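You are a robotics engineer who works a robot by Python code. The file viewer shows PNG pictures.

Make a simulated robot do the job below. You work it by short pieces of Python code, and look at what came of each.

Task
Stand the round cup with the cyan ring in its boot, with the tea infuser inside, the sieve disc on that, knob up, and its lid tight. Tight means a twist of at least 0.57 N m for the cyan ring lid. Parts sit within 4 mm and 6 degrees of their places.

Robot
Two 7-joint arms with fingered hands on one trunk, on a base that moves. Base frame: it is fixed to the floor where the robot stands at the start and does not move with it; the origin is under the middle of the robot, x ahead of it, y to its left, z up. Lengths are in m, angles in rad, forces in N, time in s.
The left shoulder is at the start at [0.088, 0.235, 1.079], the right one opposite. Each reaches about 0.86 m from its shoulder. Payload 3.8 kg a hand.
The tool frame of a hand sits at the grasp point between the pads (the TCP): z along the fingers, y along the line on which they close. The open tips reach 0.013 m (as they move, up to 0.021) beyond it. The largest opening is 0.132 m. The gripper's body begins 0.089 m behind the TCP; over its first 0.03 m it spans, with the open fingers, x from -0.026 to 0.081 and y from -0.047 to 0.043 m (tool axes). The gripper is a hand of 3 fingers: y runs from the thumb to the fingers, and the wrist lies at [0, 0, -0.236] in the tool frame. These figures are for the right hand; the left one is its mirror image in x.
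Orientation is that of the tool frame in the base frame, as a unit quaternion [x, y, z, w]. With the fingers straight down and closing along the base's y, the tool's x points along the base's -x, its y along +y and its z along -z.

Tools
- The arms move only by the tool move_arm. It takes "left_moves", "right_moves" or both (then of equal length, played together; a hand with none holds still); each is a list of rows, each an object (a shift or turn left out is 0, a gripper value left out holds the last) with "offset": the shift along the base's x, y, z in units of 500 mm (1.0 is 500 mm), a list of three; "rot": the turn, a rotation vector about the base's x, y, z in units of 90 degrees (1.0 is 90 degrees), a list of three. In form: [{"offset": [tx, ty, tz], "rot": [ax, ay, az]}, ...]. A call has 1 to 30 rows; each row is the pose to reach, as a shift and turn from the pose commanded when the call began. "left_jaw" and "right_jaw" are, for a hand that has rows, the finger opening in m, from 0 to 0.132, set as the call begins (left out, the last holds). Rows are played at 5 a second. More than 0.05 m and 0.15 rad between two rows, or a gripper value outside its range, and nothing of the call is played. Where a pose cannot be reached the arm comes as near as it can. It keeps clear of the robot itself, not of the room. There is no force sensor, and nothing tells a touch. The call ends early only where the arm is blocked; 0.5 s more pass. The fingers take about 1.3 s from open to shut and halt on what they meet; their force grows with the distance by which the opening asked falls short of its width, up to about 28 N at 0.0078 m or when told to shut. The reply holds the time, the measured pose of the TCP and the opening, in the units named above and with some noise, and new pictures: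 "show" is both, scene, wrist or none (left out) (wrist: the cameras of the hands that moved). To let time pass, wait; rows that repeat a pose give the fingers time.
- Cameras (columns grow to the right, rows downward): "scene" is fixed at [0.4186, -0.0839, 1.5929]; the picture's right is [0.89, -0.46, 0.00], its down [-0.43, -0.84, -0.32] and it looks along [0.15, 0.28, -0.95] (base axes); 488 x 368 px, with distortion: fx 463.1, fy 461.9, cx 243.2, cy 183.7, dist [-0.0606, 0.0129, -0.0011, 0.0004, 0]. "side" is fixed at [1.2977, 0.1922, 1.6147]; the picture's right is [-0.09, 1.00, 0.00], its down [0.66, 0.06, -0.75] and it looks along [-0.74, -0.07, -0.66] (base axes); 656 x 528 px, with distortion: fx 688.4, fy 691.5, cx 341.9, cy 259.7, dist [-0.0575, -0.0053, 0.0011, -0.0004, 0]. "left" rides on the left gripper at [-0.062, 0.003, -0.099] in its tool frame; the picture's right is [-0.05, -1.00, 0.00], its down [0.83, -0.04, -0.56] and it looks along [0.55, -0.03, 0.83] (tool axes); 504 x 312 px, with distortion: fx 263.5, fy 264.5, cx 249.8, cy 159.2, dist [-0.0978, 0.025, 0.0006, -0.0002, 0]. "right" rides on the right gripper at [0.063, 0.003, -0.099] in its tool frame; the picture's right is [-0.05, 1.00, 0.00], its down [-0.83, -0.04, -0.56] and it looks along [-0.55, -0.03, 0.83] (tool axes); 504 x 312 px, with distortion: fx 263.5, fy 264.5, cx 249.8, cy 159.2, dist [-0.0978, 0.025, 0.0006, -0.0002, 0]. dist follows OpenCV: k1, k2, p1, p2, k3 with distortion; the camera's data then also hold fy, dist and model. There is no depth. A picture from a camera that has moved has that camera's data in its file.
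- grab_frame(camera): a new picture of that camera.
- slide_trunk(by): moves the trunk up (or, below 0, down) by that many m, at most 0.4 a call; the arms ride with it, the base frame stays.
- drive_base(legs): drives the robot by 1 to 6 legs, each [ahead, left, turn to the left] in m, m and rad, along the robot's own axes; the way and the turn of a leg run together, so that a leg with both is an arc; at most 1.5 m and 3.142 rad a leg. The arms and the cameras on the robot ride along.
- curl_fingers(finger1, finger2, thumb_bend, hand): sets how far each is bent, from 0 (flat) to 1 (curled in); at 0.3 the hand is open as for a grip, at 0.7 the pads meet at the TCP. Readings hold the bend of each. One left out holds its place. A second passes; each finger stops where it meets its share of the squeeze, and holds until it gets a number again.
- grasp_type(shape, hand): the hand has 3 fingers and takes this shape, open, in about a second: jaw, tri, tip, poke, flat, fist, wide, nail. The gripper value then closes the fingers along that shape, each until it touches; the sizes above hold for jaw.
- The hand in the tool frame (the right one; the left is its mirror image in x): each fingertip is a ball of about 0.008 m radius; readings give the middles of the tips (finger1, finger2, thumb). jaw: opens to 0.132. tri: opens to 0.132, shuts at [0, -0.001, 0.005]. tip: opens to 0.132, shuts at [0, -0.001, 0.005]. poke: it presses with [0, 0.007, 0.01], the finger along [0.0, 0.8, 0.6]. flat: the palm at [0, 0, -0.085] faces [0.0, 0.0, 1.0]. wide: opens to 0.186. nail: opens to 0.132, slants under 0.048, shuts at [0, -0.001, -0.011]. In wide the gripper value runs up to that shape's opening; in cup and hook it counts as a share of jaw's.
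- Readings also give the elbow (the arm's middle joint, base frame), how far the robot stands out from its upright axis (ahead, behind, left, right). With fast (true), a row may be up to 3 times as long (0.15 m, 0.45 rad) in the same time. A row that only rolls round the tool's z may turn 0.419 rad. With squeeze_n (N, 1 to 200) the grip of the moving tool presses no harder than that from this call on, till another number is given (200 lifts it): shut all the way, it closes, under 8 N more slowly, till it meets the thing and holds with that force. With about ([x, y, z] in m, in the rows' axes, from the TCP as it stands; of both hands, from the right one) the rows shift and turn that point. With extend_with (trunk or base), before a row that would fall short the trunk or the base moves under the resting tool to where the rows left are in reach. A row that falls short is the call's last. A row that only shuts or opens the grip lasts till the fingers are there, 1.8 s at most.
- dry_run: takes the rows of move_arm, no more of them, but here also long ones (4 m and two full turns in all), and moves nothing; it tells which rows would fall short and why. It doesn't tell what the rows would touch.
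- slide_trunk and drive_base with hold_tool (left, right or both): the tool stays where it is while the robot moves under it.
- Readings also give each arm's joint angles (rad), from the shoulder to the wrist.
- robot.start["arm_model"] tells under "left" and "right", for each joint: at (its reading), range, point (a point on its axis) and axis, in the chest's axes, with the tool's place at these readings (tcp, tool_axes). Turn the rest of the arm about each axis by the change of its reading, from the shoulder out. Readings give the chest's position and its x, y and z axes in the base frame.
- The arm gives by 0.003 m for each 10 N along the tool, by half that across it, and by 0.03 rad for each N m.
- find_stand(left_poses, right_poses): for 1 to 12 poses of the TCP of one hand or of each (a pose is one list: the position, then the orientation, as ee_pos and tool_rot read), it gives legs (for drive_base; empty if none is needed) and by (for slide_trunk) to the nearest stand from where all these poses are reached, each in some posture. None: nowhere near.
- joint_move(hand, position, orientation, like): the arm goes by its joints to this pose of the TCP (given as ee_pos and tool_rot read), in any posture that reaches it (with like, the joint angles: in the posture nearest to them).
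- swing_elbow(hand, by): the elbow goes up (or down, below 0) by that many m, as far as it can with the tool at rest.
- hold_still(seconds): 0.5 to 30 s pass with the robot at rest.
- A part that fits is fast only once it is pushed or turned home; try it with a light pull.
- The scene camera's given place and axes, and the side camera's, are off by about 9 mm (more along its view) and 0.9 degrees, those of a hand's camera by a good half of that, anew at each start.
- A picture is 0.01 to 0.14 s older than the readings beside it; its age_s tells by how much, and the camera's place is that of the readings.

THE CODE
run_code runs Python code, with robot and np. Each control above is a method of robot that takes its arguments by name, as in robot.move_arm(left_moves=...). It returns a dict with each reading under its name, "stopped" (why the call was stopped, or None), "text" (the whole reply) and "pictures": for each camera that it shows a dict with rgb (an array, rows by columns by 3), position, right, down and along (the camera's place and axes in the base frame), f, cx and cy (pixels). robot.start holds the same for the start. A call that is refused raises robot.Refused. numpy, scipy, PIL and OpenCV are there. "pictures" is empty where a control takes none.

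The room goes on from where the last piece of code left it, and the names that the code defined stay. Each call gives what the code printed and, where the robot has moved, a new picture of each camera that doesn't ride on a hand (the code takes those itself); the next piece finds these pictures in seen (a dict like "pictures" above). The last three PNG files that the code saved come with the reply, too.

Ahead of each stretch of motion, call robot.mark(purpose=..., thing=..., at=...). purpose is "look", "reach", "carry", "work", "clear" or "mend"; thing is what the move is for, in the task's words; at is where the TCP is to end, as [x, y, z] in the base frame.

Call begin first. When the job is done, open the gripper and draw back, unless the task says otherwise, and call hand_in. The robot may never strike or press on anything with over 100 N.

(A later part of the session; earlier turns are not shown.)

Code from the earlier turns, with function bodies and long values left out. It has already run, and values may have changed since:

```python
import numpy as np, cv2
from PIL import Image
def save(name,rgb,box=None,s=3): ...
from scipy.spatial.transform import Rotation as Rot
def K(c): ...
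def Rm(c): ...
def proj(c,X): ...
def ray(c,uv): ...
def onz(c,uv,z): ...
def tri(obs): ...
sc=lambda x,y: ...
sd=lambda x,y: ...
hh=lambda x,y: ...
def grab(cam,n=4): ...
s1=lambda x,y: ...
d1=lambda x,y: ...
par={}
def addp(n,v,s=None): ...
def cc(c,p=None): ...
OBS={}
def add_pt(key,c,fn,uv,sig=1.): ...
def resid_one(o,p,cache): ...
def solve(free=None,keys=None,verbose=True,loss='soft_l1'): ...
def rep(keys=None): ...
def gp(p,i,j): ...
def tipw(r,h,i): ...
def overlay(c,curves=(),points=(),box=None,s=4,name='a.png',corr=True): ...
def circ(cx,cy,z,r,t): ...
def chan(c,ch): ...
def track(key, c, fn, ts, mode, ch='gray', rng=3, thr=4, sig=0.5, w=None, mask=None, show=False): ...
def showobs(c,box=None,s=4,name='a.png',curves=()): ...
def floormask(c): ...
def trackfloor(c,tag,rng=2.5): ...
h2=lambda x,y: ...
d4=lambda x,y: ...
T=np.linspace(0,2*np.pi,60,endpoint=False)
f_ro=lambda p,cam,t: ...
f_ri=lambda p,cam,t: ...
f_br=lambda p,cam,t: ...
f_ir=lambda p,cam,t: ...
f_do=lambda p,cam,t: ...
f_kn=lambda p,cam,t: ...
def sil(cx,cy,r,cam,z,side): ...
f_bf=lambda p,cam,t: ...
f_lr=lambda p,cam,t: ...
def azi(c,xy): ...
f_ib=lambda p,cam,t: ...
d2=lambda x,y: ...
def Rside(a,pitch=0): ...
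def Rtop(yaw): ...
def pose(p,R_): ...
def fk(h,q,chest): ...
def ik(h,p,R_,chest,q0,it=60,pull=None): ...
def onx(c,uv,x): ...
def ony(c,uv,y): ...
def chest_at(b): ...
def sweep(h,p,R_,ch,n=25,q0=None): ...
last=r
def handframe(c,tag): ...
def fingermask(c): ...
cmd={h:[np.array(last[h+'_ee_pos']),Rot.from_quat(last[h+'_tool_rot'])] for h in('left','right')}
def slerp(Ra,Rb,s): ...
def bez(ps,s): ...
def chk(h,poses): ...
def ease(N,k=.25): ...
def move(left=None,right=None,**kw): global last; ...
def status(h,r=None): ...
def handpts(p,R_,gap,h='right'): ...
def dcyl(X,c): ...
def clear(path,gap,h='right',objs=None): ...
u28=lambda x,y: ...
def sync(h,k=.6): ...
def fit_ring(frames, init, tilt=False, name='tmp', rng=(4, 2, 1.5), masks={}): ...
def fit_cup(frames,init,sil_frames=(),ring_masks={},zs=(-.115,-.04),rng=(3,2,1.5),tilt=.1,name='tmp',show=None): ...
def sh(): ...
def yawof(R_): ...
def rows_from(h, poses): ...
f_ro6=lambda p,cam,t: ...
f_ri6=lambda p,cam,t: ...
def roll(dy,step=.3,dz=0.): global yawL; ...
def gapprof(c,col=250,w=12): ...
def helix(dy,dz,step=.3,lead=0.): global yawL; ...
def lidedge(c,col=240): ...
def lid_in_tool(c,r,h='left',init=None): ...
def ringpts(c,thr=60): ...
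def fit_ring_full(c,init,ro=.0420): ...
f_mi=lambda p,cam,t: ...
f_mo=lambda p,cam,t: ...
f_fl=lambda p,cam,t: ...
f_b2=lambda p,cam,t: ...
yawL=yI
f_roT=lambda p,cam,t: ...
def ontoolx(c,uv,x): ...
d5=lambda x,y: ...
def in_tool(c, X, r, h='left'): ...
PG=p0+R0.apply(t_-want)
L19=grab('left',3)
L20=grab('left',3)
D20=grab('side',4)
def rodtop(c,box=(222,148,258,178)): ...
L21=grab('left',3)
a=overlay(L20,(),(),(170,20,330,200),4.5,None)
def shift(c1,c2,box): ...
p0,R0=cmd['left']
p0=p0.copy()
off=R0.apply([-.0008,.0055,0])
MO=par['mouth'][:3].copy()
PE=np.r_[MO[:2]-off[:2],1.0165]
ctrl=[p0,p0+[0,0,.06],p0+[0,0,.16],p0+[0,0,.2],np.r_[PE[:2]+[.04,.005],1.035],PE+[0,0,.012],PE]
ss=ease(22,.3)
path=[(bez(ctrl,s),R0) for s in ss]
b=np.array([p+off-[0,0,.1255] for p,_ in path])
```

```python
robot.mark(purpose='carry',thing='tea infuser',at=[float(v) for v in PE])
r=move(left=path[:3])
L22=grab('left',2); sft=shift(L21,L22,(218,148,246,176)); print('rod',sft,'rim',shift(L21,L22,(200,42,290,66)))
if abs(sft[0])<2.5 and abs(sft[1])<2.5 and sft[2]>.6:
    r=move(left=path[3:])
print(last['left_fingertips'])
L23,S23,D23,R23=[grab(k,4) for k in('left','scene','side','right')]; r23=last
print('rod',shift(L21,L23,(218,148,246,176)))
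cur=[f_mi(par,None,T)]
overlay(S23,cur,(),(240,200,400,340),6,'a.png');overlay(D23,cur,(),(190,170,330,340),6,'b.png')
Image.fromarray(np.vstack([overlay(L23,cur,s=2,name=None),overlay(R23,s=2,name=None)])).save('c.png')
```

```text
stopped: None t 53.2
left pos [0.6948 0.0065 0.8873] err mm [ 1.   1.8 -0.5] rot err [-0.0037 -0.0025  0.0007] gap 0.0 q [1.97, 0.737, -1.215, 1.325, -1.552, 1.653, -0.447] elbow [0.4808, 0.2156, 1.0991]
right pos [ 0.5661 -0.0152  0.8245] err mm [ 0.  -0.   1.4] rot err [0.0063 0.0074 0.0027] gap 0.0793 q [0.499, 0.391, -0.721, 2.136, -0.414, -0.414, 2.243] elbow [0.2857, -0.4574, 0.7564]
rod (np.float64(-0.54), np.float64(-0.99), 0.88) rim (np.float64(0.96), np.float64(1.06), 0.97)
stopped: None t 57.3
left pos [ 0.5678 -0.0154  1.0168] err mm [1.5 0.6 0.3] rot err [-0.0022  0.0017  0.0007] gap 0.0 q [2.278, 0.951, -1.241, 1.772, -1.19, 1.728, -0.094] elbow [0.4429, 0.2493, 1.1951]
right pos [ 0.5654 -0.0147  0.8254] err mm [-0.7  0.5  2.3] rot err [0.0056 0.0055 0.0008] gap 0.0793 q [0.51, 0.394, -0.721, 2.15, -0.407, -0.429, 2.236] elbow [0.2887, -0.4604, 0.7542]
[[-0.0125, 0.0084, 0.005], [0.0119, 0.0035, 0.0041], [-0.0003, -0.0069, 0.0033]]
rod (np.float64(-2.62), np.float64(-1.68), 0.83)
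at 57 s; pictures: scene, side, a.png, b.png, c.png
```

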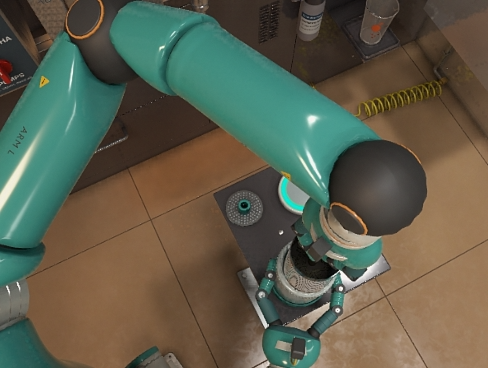

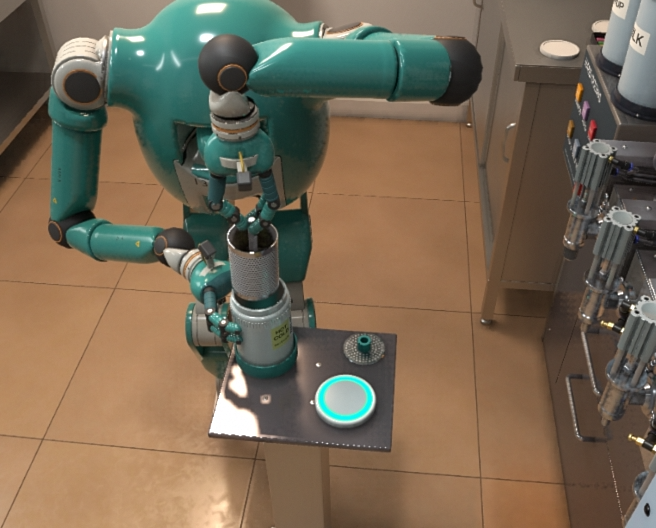

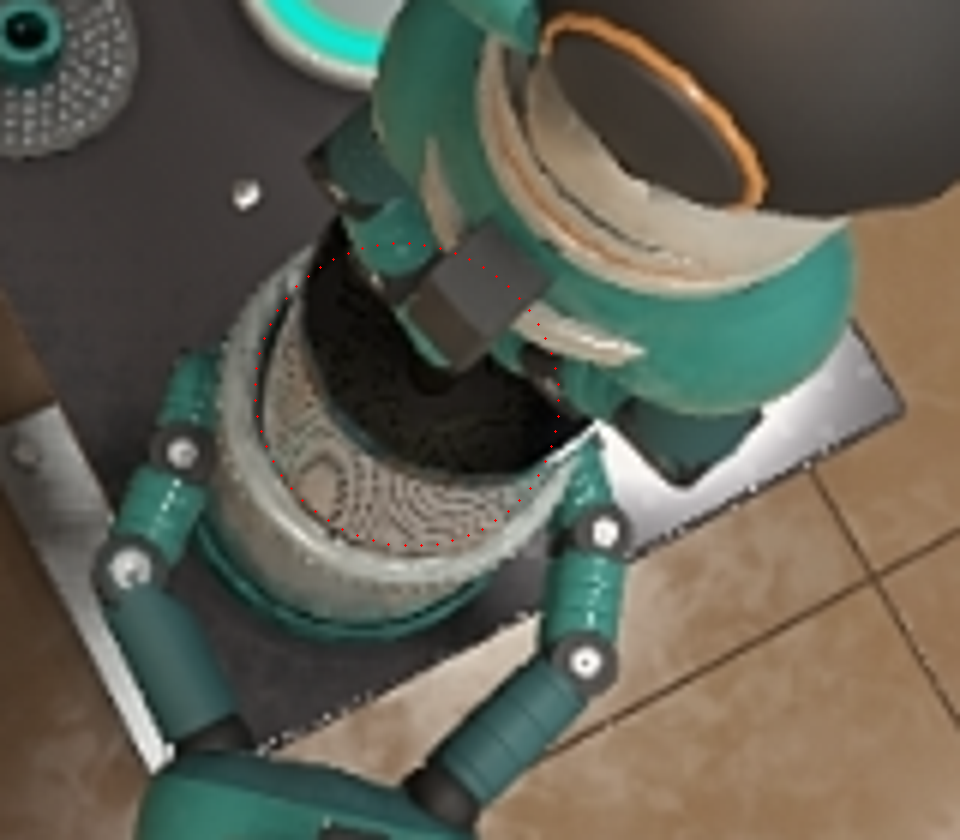

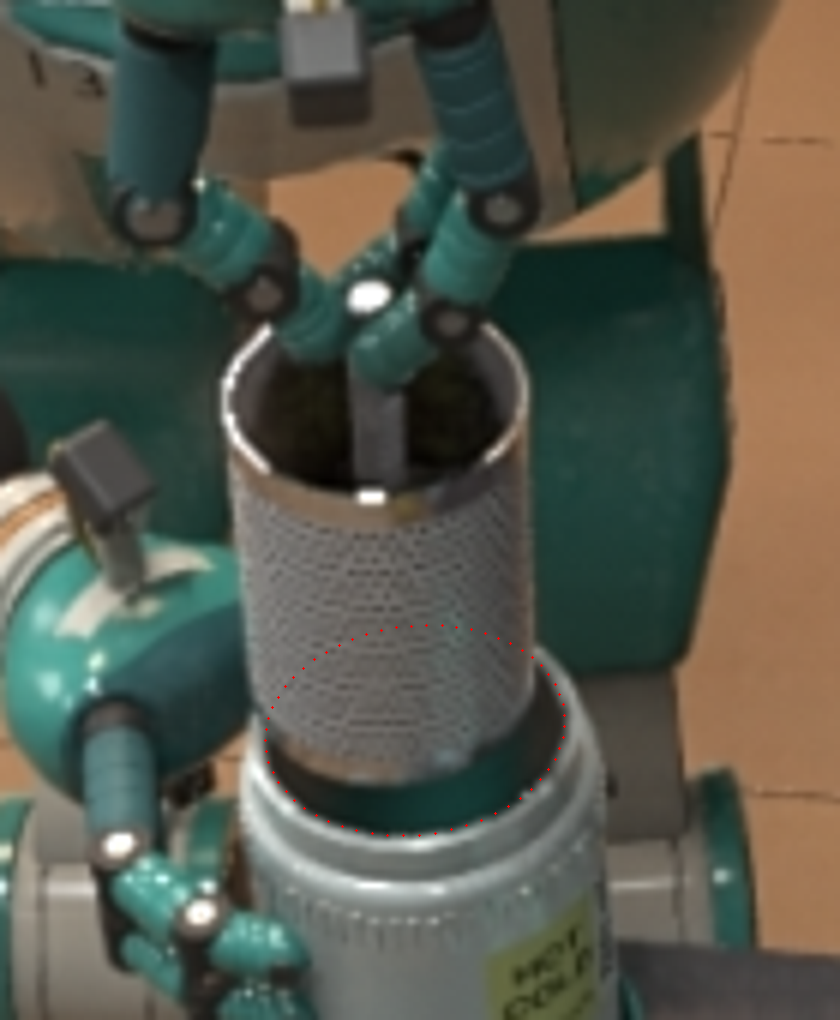

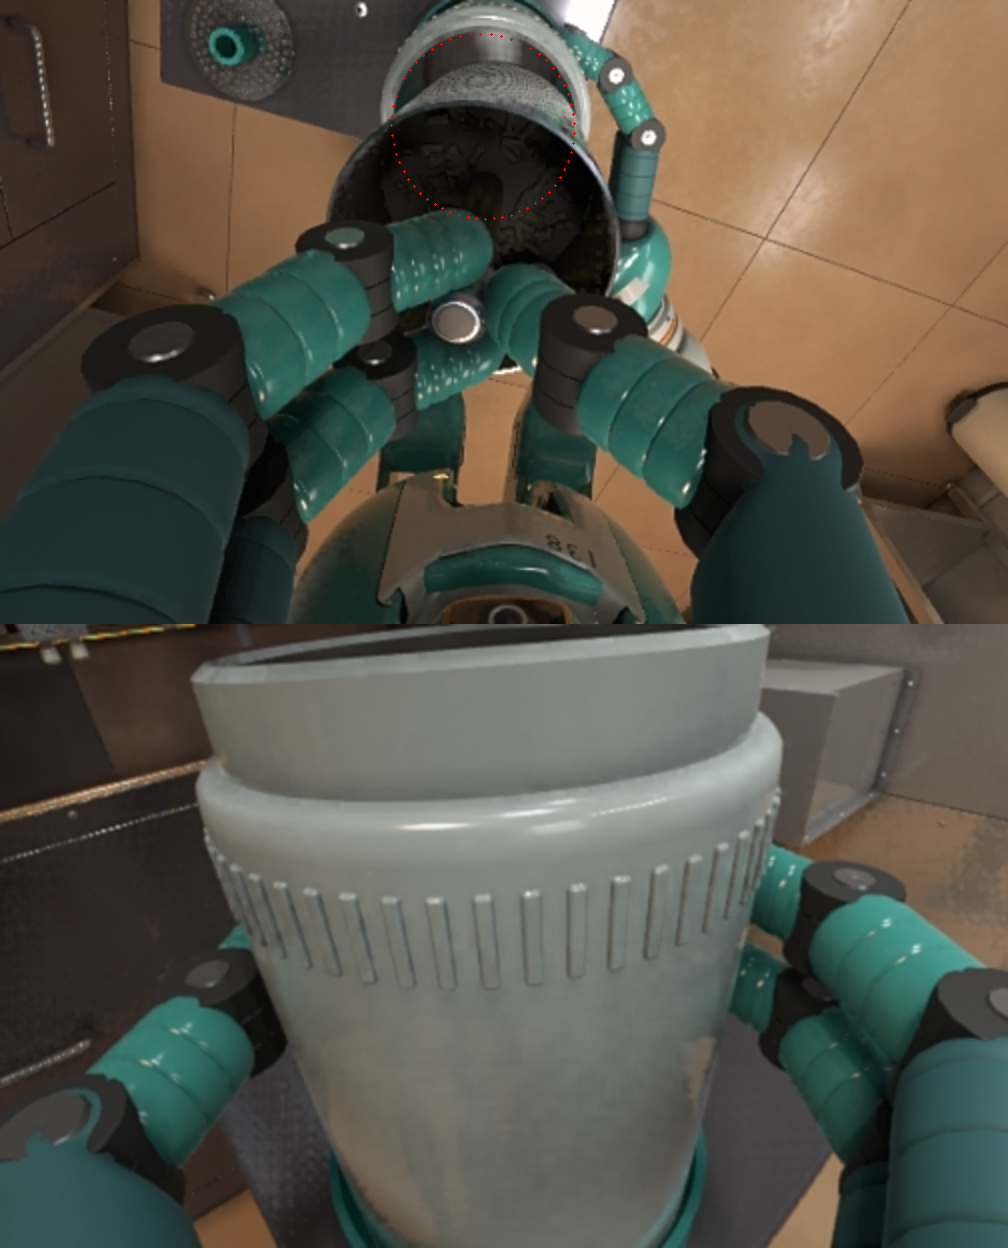

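```python
handframe(L23,'left23')
addp('ip',[.567,-.009,.9905,-.03,.03],[.02,.02,.02,.1,.1]); addp('mouth2',par['mouth'][:2],.005)
H=.0988
def ipT(p,X): return Rot.from_rotvec([p['ip'][3],p['ip'][4],0]).apply(X)+p['ip'][:3]
f_it=lambda p,cam,t:ipT(p,circ(0,0,0,.0356,t)); f_ibm=lambda p,cam,t:ipT(p,circ(0,0,-H,.0356,t))
f_m2=lambda p,cam,t:circ(*p['mouth2'],p['mouth'][2],p['mouth'][3],t)
def f_isil(s):
    def fn(p,cam,t):
        lc={'position':Rot.from_rotvec([p['ip'][3],p['ip'][4],0]).inv().apply(cam['position']-p['ip'][:3])}
        return ipT(p,sil(0,0,.0358,lc,t,s))
    return fn
dz6=lambda x,y:(190+x/6-.5,170+y/6-.5)
add_pt(('ip','rodD'),D23,lambda p:ipT(p,[0,0,.0307]),dz6(369,296),1.)
add_pt(('ip','rodL'),L23,lambda p:ipT(p,[0,0,.0307]),h2(457,323),1.)
add_pt(('ip','rimD'),D23,lambda p:ipT(p,[0,0,0]),dz6(375,398),2.)
add_pt(('ip','botD'),D23,lambda p:ipT(p,[.0356,0,-H]),dz6(385,785),3.)
solve(['ip'],[k for k in OBS if k[0]=='ip'])
OBS.pop(('ip','rimD'));OBS.pop(('ip','botD'))
trackfloor(L23,'left23',2)
for rg in(4,2.5,1.5):
    aD=azi(D23,par['ip'][:2]); aL=azi(L23,par['ip'][:2]); aS=azi(S23,par['ip'][:2])
    track(('ip','tD'),D23,f_it,aD+np.linspace(-2.1,2.1,30),'bright','gray',rng=rg,thr=15)
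    track(('ip','bD'),D23,f_ibm,aD+np.linspace(-1.2,1.2,20),'down','red',rng=rg,thr=8)
    track(('ip','tL'),L23,f_it,aL+np.linspace(-1.4,1.6,30),'bright','gray',rng=rg,thr=6)
    track(('ip','bL'),L23,f_ibm,aL+np.linspace(-.7,.7,14),'down','gray',rng=rg,thr=6)
    for s in(-1,1): track(('ip','sD',s),D23,f_isil(s),np.linspace(-.07,-.01,12),'edge','red',rng=rg,thr=8)
    track(('ip','mD'),D23,f_m2,aD+np.linspace(-1.2,1.9,24),'up','gray',rng=1.5,thr=8)
    track(('ip','mL'),L23,f_m2,aL+np.linspace(-.9,.9,20),'up','gray',rng=2,thr=8)
    ks=[k for k in OBS if k[0]=='ip' or 'left23' in k]
    solve(['ip','mouth2','n_left23'],ks,verbose=rg==1.5)
rep([k for k in OBS if k[0]=='ip'])
print('bottom',ipT(par,[0,0,-H]),'rod top',ipT(par,[0,0,.0307]))
cur=[f_ibm(par,None,T),f_it(par,None,T)]
showobs(D23,(205,200,300,320),8,'a.png',cur);showobs(L23,(150,0,340,200),5,'b.png',cur);overlay(S23,cur,(),(260,220,360,320),8,'c.png');
```

```text
ip [ 0.5648 -0.0103  0.9907 -0.0187  0.0311] +- [0.0032 0.0012 0.0035 0.0329 0.0507]
ip [ 0.5648 -0.0108  0.9909 -0.0586  0.0391] +- [0.0003 0.0002 0.0004 0.0027 0.0018]
mouth2 [ 0.5666 -0.0108] +- [0.0003 0.0002]
n_left23 [-0.0011 -0.0002  0.0002  0.0002 -0.0002  0.0003] +- [0.0005 0.0003 0.0008 0.0002 0.0003 0.0004]
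('ip', 'rodD') 2 mean 0.28 rms 0.31
('ip', 'rodL') 2 mean -1.47 rms 1.73
('ip', 'tD') 26 mean 0.02 rms 0.40
('ip', 'bD') 16 mean 0.05 rms 0.31
('ip', 'tL') 26 mean 0.02 rms 0.62
('ip', 'bL') 13 mean 0.03 rms 0.57
('ip', 'sD', -1) 11 mean 0.36 rms 0.42
('ip', 'sD', 1) 12 mean -0.47 rms 0.52
('ip', 'mD') 24 mean -0.04 rms 0.28
('ip', 'mL') 13 mean -0.02 rms 0.12
bottom [ 0.56090495 -0.01657018  0.89231156] rod top [ 0.5659626  -0.00898885  1.02149048]
at 57 s; pictures: a.png, b.png, c.png
```

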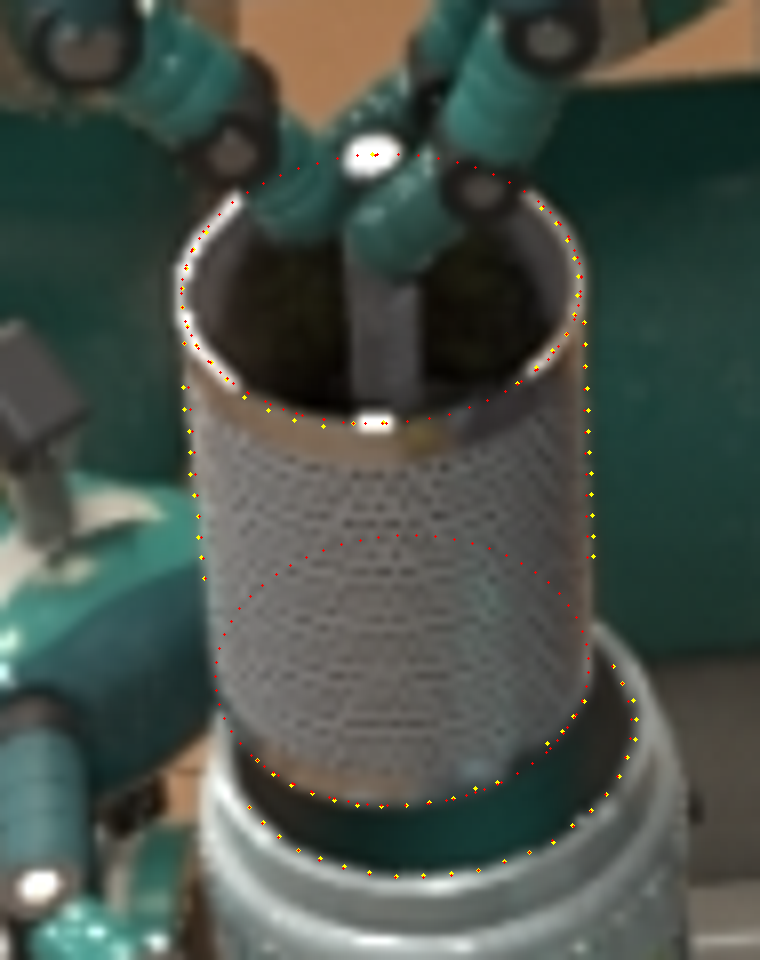

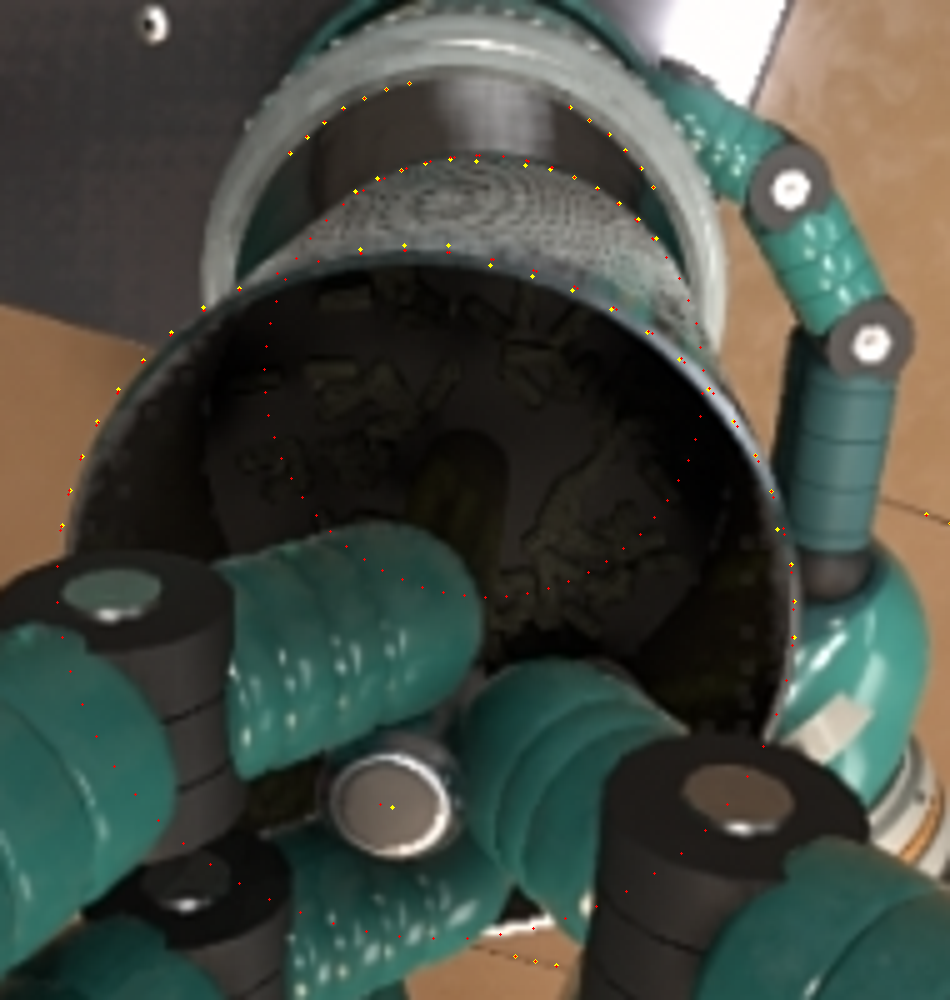

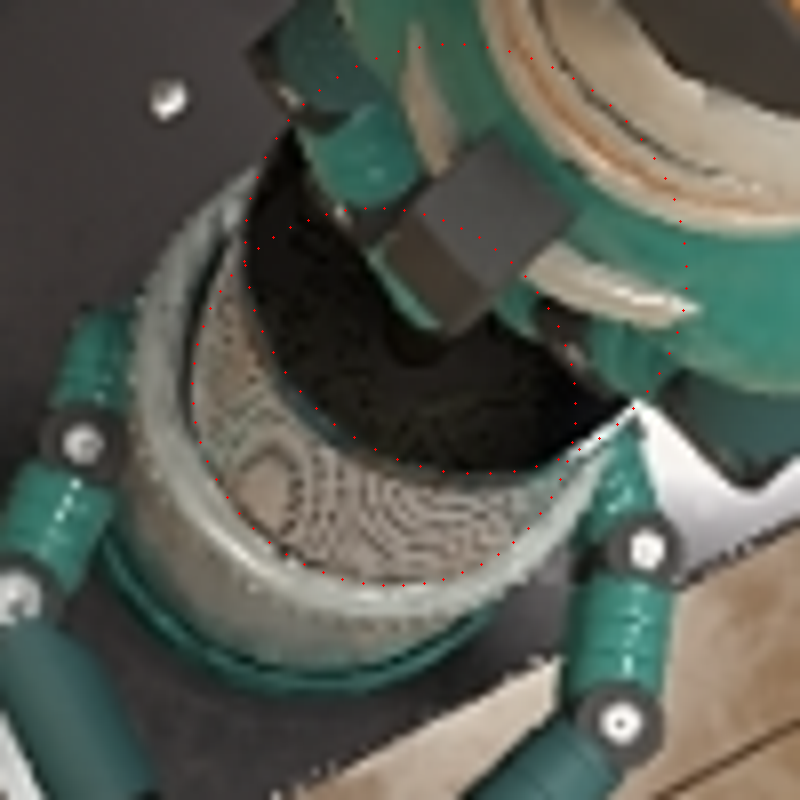

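```python
MO=np.r_[(par['mouth'][:2]+par['mouth2'])/2,par['mouth'][2]]
def fit_inf(Dx,Lx,init,tag):
    for k in [k for k in OBS if k[0]=='ip']: OBS.pop(k)
    addp('ip',init,[.02,.02,.02,.1,.1]); handframe(Lx,tag); trackfloor(Lx,tag,2)
    for rg in(4,2.5,1.5):
        aD=azi(Dx,par['ip'][:2]); aL=azi(Lx,par['ip'][:2])
        track(('ip','tD'),Dx,f_it,aD+np.linspace(-2.1,2.1,30),'bright','gray',rng=rg,thr=15)
        track(('ip','bD'),Dx,f_ibm,aD+np.linspace(-1.2,1.2,20),'down','red',rng=rg,thr=8)
        track(('ip','tL'),Lx,f_it,aL+np.linspace(-1.4,1.6,30),'bright','gray',rng=rg,thr=6)
        track(('ip','bL'),Lx,f_ibm,aL+np.linspace(-.7,.7,14),'down','gray',rng=rg,thr=6)
        for s in(-1,1): track(('ip','sD',s),Dx,f_isil(s),np.linspace(-.07,-.01,12),'edge','red',rng=rg,thr=8)
        track(('ip','mD'),Dx,f_m2,aD+np.linspace(-1.2,1.9,24),'up','gray',rng=1.5,thr=8)
        track(('ip','mL'),Lx,f_m2,aL+np.linspace(-.9,.9,20),'up','gray',rng=2,thr=8)
        solve(['ip','mouth2','n_'+tag],[k for k in OBS if k[0]=='ip' or tag in k],verbose=rg==1.5)
    rep([k for k in OBS if k[0]=='ip'])
    print('bottom',ipT(par,[0,0,-H]),'rod top',ipT(par,[0,0,.0307]))
top=ipT(par,[0,0,.0307]); Rc=Rot.from_rotvec([par['ip'][3],par['ip'][4],0]).inv()
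p0,R0=cmd['left']; p0=p0.copy(); tcp=np.array(last['left_ee_pos'])
tgt=np.r_[MO[:2],top[2]-.005]
P2=p0+(tgt+Rc.apply(tcp-top))-tcp; R2_=Rc*R0
path=[(p0+(P2-p0)*s,slerp(R0,R2_,s)) for s in(.35,.75,1)]
robot.mark(purpose='carry',thing='tea infuser',at=[float(v) for v in P2])
r=move(left=path)
L24,S24,D24=[grab(k,4) for k in('left','scene','side')]; r24=last
print('rod',shift(L23,L24,(216,147,244,175)))
fit_inf(D24,L24,[*MO[:2],tgt[2]-.0307,0,0],'left24')
cur=[f_ibm(par,None,T),f_it(par,None,T)]
showobs(D24,(205,200,300,320),8,'a.png',cur);showobs(L24,(150,0,340,200),5,'b.png',cur);overlay(S24,cur,(),(260,220,360,320),8,'c.png');
```

```text
stopped: None t 58.2
left pos [ 0.5664 -0.0169  1.0119] err mm [-0.2  0.5  0.7] rot err [-0.002   0.0059  0.0008] gap 0.0 q [2.295, 0.927, -1.264, 1.799, -1.234, 1.74, -0.058] elbow [0.4462, 0.2411, 1.2001]
right pos [ 0.5654 -0.0147  0.8254] err mm [-0.7  0.5  2.3] rot err [ 0.0056  0.0055 -0.0018] gap 0.0793 q [0.51, 0.394, -0.721, 2.15, -0.407, -0.429, 2.236] elbow [0.2887, -0.4604, 0.7542]
rod (np.float64(-0.53), np.float64(-0.22), 0.94)
ip [ 0.5642 -0.0111  0.9845 -0.0153 -0.0009] +- [0.0004 0.0002 0.0004 0.0028 0.0017]
mouth2 [ 0.5675 -0.0103] +- [0.0003 0.0003]
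n_left24 [-0.0003  0.0003  0.0009  0.0001 -0.0001  0.0006] +- [0.0005 0.0003 0.0007 0.0002 0.0003 0.0004]
('ip', 'tD') 24 mean 0.01 rms 0.36
('ip', 'bD') 20 mean -0.10 rms 0.19
('ip', 'tL') 24 mean -0.09 rms 0.45
('ip', 'bL') 13 mean 0.05 rms 0.51
('ip', 'sD', -1) 12 mean 0.46 rms 0.51
('ip', 'sD', 1) 12 mean -0.52 rms 0.56
('ip', 'mD') 24 mean 0.17 rms 0.54
('ip', 'mL') 19 mean -0.21 rms 0.66
bottom [ 0.56431708 -0.0126081   0.88569068] rod top [ 0.56419706 -0.0106217   1.01517539]
at 58 s; pictures: scene, side, a.png, b.png, c.png
```

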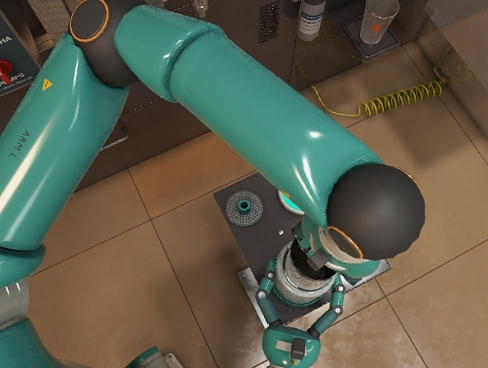

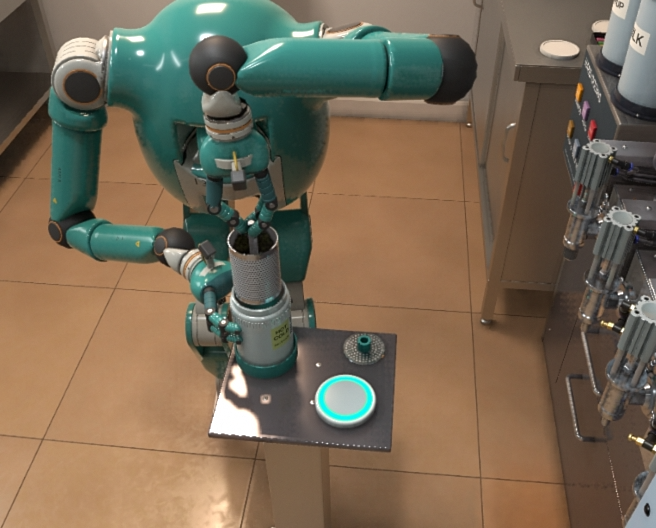

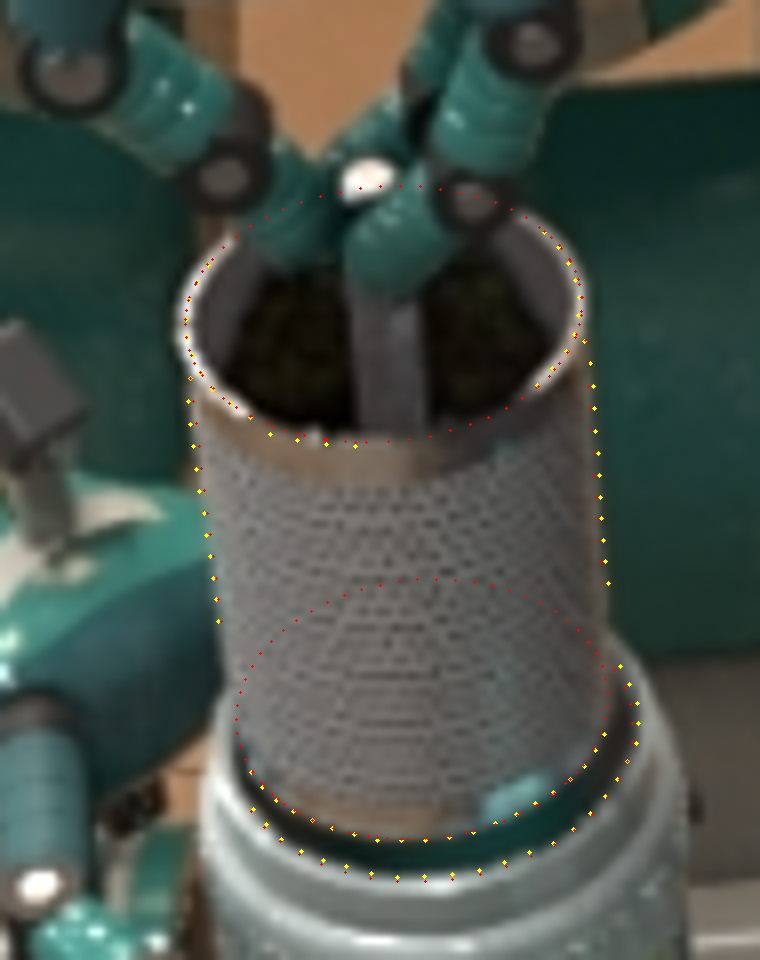

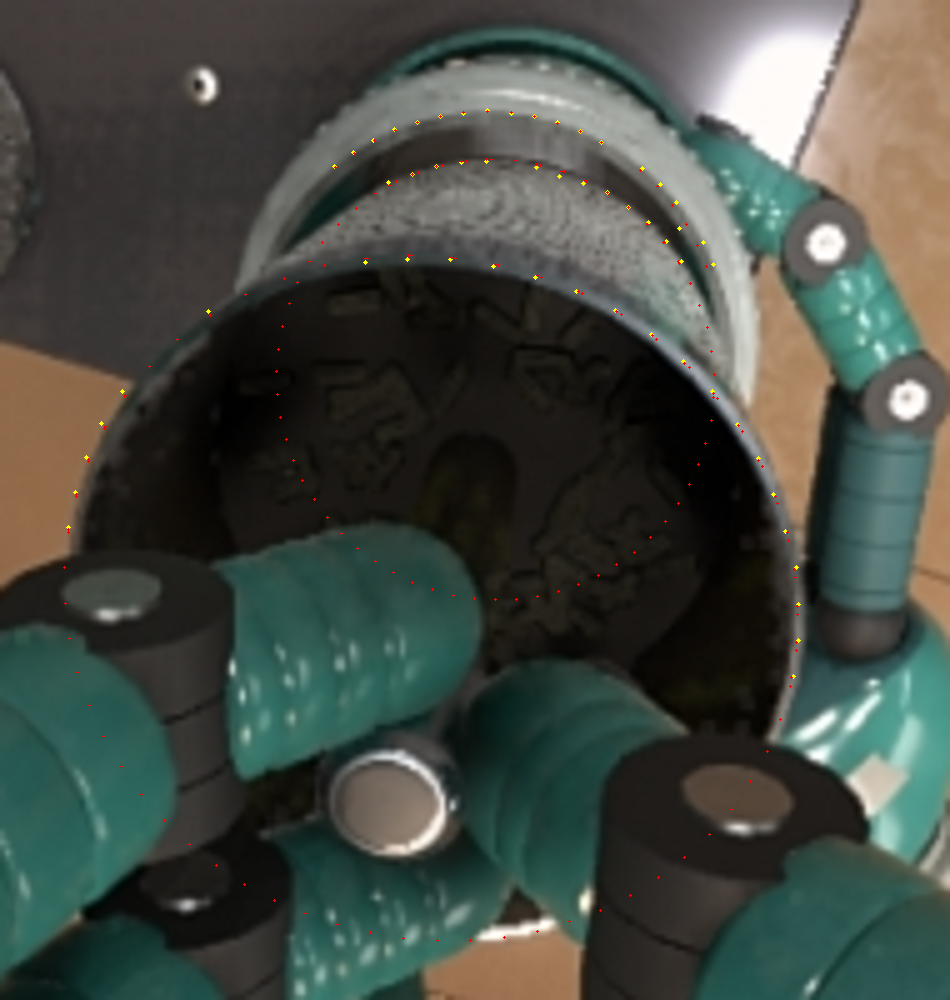

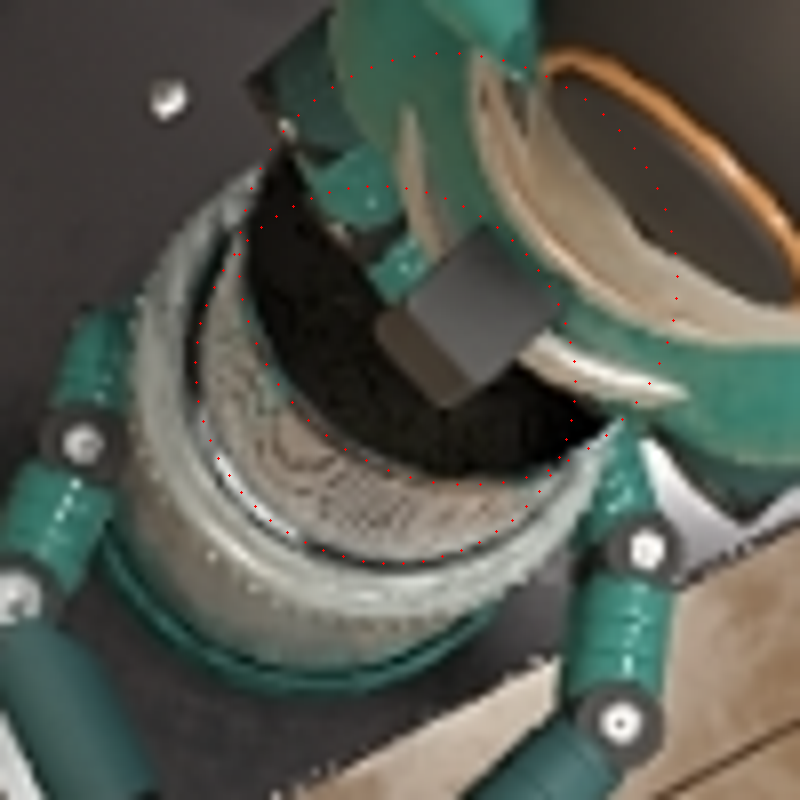

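```python
p0,R0=cmd['left']; p0=p0.copy()
dl=np.array([.0015,.0017,0])
PF=p0+[.0012,.0008,.873-p0[2]-.0005]
robot.mark(purpose='carry',thing='tea infuser',at=[float(v) for v in PF])
r=move(left=[(p0+dl,R0),(p0+dl-[0,0,.004],R0),(p0+dl-[0,0,.009],R0),(p0+dl-[0,0,.016],R0)])
L25,D25=[grab(k,3) for k in('left','side')]
s1_=shift(L24,L25,(216,147,244,175)); s2_=shift(L24,L25,(200,42,290,66)); print('rod',s1_,'rim',s2_)
overlay(D25,(),(),(205,200,300,320),8,'a.png');overlay(L25,(),(),(150,0,340,200),5,'b.png');
```

```text
stopped: None t 59.3
left pos [ 0.5678 -0.0149  0.9943] err mm [-0.3  0.8 -0.9] rot err [-0.002   0.0059  0.0008] gap 0.0 q [2.267, 0.929, -1.274, 1.817, -1.26, 1.717, -0.054] elbow [0.4487, 0.245, 1.192]
right pos [ 0.5655 -0.0147  0.8254] err mm [-0.6  0.5  2.3] rot err [ 0.0069  0.0061 -0.0005] gap 0.0793 q [0.51, 0.394, -0.721, 2.15, -0.407, -0.429, 2.236] elbow [0.2878, -0.4571, 0.7534]
rod (np.float64(0.04), np.float64(-0.07), 0.99) rim (np.float64(-0.57), np.float64(0.7), 0.95)
at 59 s; pictures: scene, side, a.png, b.png
```

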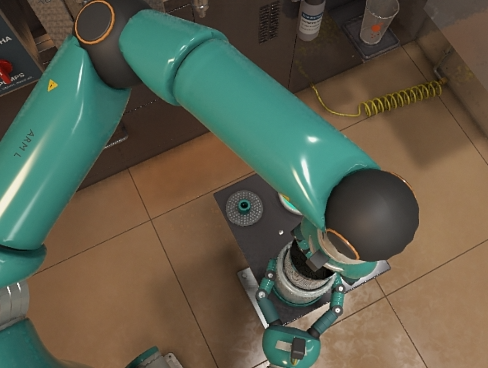

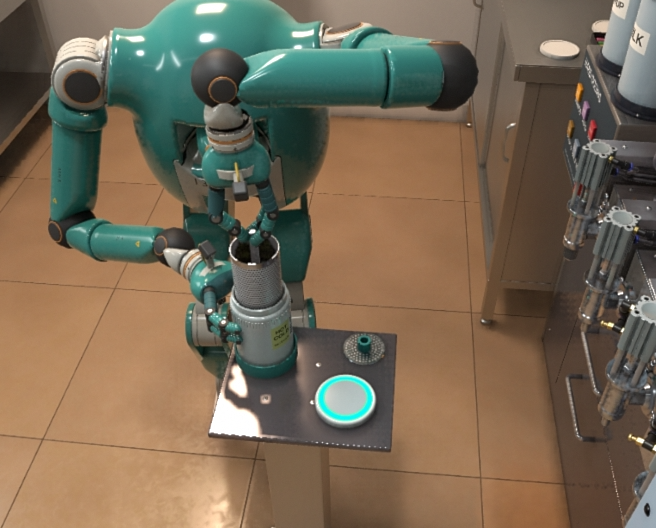

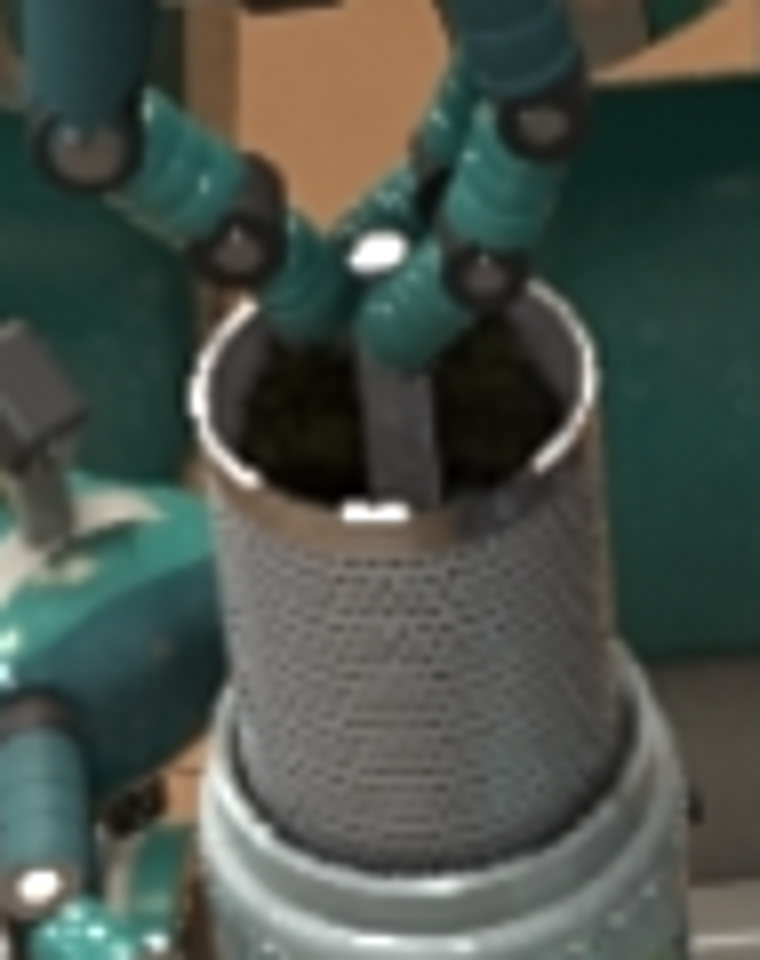

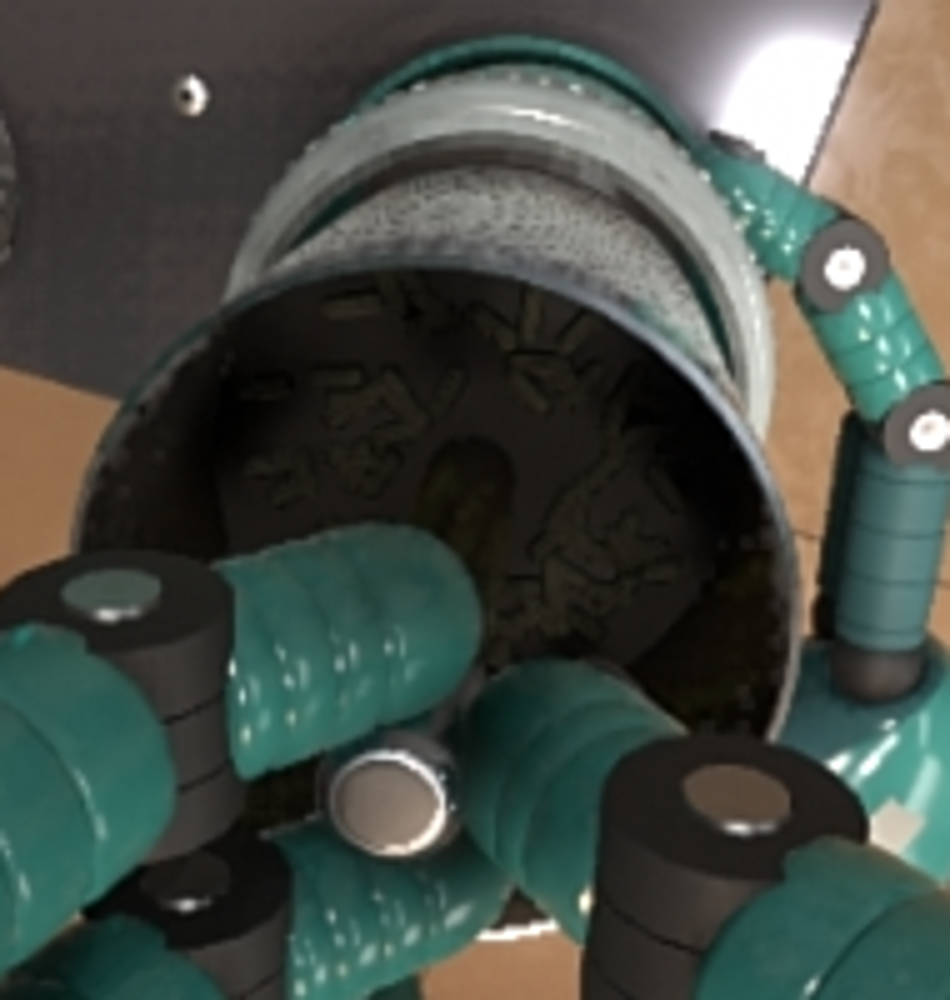

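```python
p0=cmd['left'][0].copy()
path=[(p0+(PF-p0)*s,R0) for s in ease(11,.3)]
r=move(left=path)
L26,D26,S26=[grab(k,3) for k in('left','side','scene')]; r26=last
print('rod',shift(L25,L26,(216,147,244,175)))
overlay(D26,(),(),(205,230,315,340),8,'a.png');overlay(L26,(),(),(110,0,390,260),4,'b.png');
```

```text
stopped: None t 62.0
left pos [ 0.5672 -0.0171  0.8749] err mm [-0.6 -0.5  2.4] rot err [-0.002   0.0059  0.0008] gap 0.0 q [2.056, 0.892, -1.386, 1.925, -1.489, 1.531, 0.012] elbow [0.4595, 0.2505, 1.1323]
right pos [ 0.5655 -0.0148  0.8254] err mm [-0.6  0.4  2.3] rot err [ 0.0069  0.0061 -0.0005] gap 0.0794 q [0.499, 0.389, -0.719, 2.138, -0.412, -0.415, 2.239] elbow [0.2831, -0.4565, 0.7572]
rod (np.float64(-0.43), np.float64(-0.02), 0.96)
at 62 s; pictures: scene, side, a.png, b.png
```

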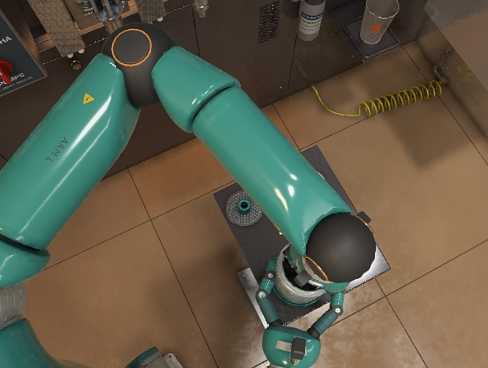

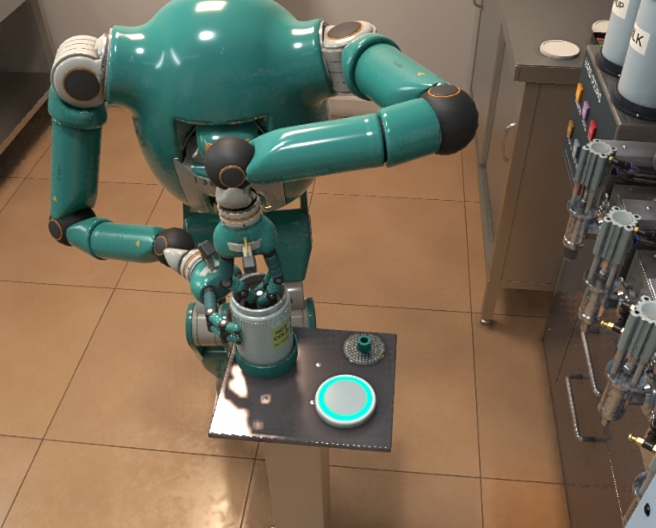

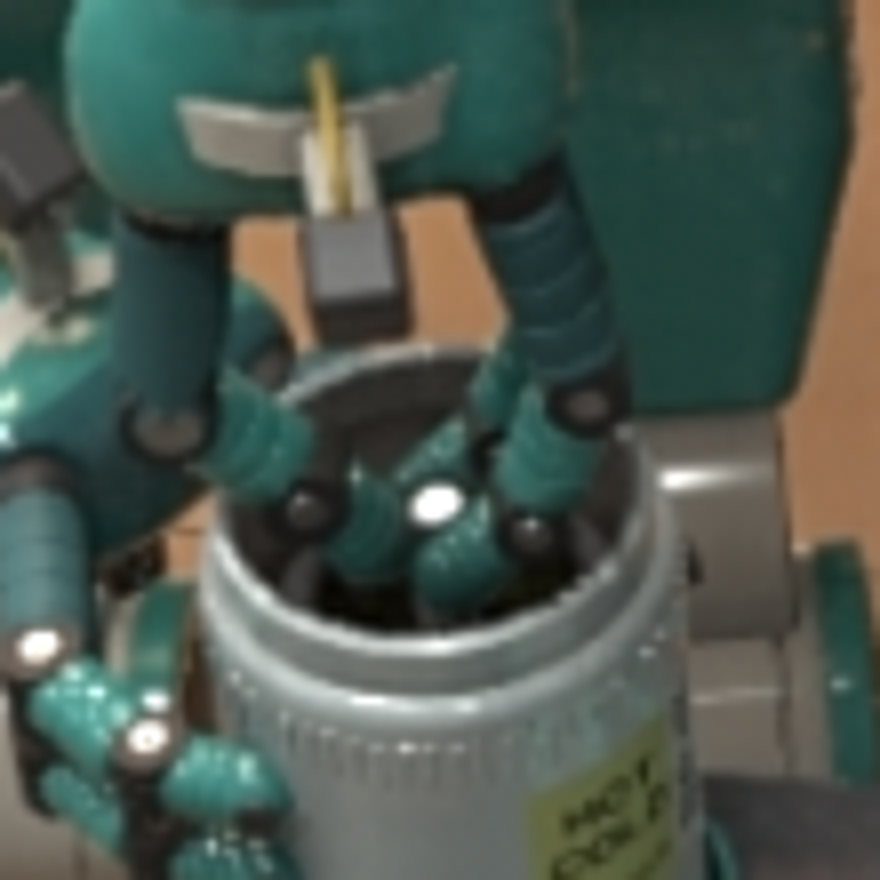

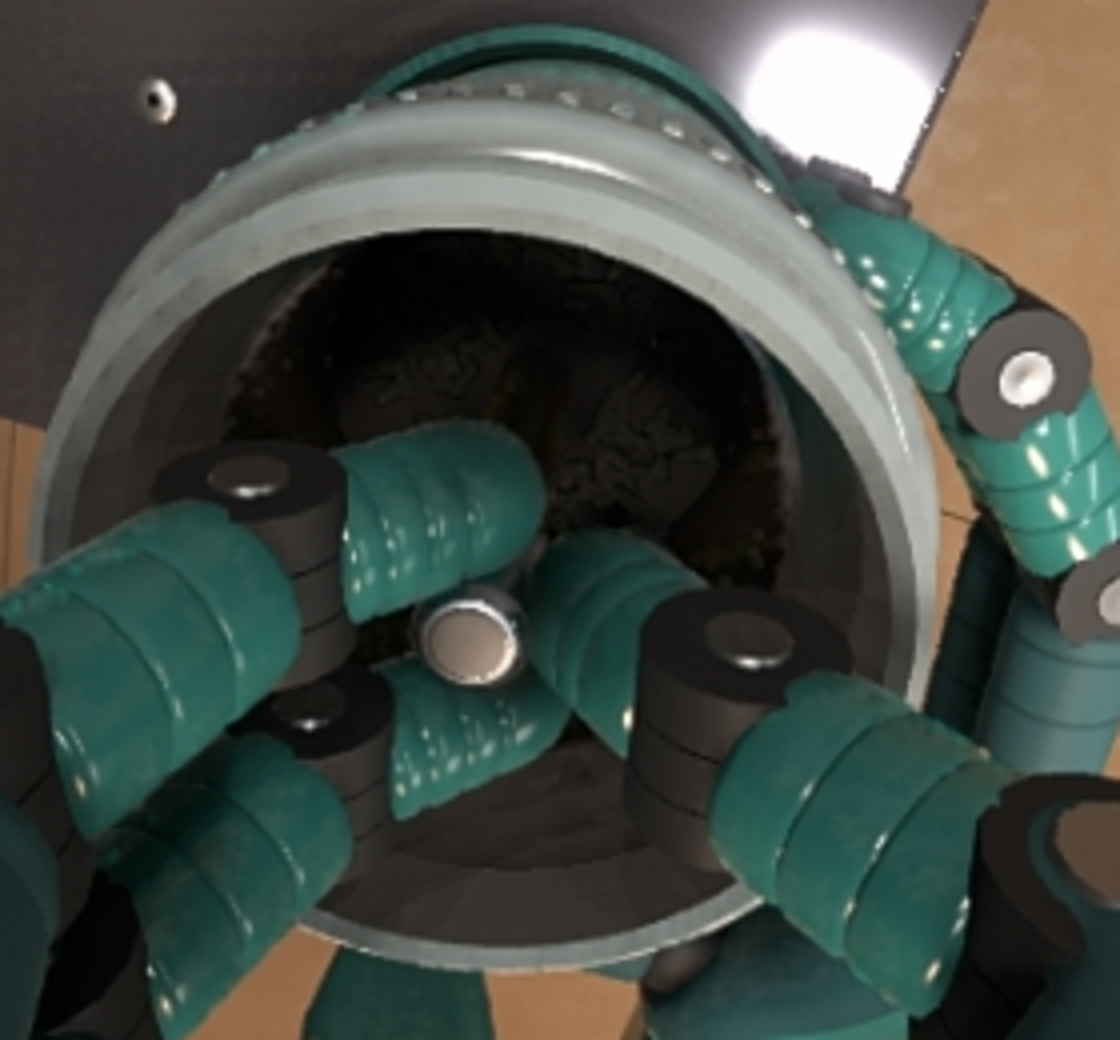

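```python
p0=cmd['left'][0].copy()
r=move(left=[(p0+[0,.001,-.003],R0)])
p0=cmd['left'][0].copy()
PU=np.r_[p0[:2]+[0,.003],.915]
robot.mark(purpose='clear',thing='tea infuser',at=[float(v) for v in PU])
pth=[(p0+[0,.002,.002],R0),(p0+[0,.003,.003],R0),(p0+[0,.003,.007],R0),(p0+[0,.003,.022],slerp(R0,Rtop(yawL),.5)),(PU,Rtop(yawL))]
r=move(left=pth,left_jaw=.020)
print(last['left_fingertips'])
L27,D27,S27=[grab(k,4) for k in('left','side','scene')]; r27=last
overlay(D27,(),(),(205,230,315,340),8,'a.png');overlay(L27,(),(),(130,0,370,220),5,'b.png');
```

```text
stopped: None t 62.5
left pos [ 0.568  -0.0157  0.8711] err mm [ 0.2 -0.1  1.6] rot err [-0.0037  0.0037 -0.0013] gap 0.0 q [2.051, 0.894, -1.389, 1.927, -1.496, 1.527, 0.01] elbow [0.4599, 0.2523, 1.1287]
right pos [ 0.5655 -0.0148  0.8254] err mm [-0.6  0.4  2.3] rot err [0.0056 0.0055 0.0008] gap 0.0794 q [0.499, 0.389, -0.719, 2.138, -0.412, -0.415, 2.239] elbow [0.2831, -0.4565, 0.7572]
stopped: None t 64.1
left pos [ 0.5665 -0.0124  0.9148] err mm [-1.3  0.2 -0.2] rot err [ 0.0022 -0.0017 -0.0013] gap 0.0211 q [2.087, 0.946, -1.311, 1.897, -1.375, 1.569, -0.054] elbow [0.4471, 0.2619, 1.1465]
right pos [ 0.5657 -0.0148  0.8253] err mm [-0.4  0.4  2.2] rot err [ 0.0069  0.0061 -0.0031] gap 0.0794 q [0.499, 0.389, -0.719, 2.138, -0.414, -0.415, 2.239] elbow [0.2831, -0.4565, 0.7572]
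[[-0.0114, 0.0176, 0.005], [0.0127, 0.0192, 0.005], [-0.0003, -0.0191, 0.0047]]
at 64 s; pictures: scene, side, a.png, b.png
```

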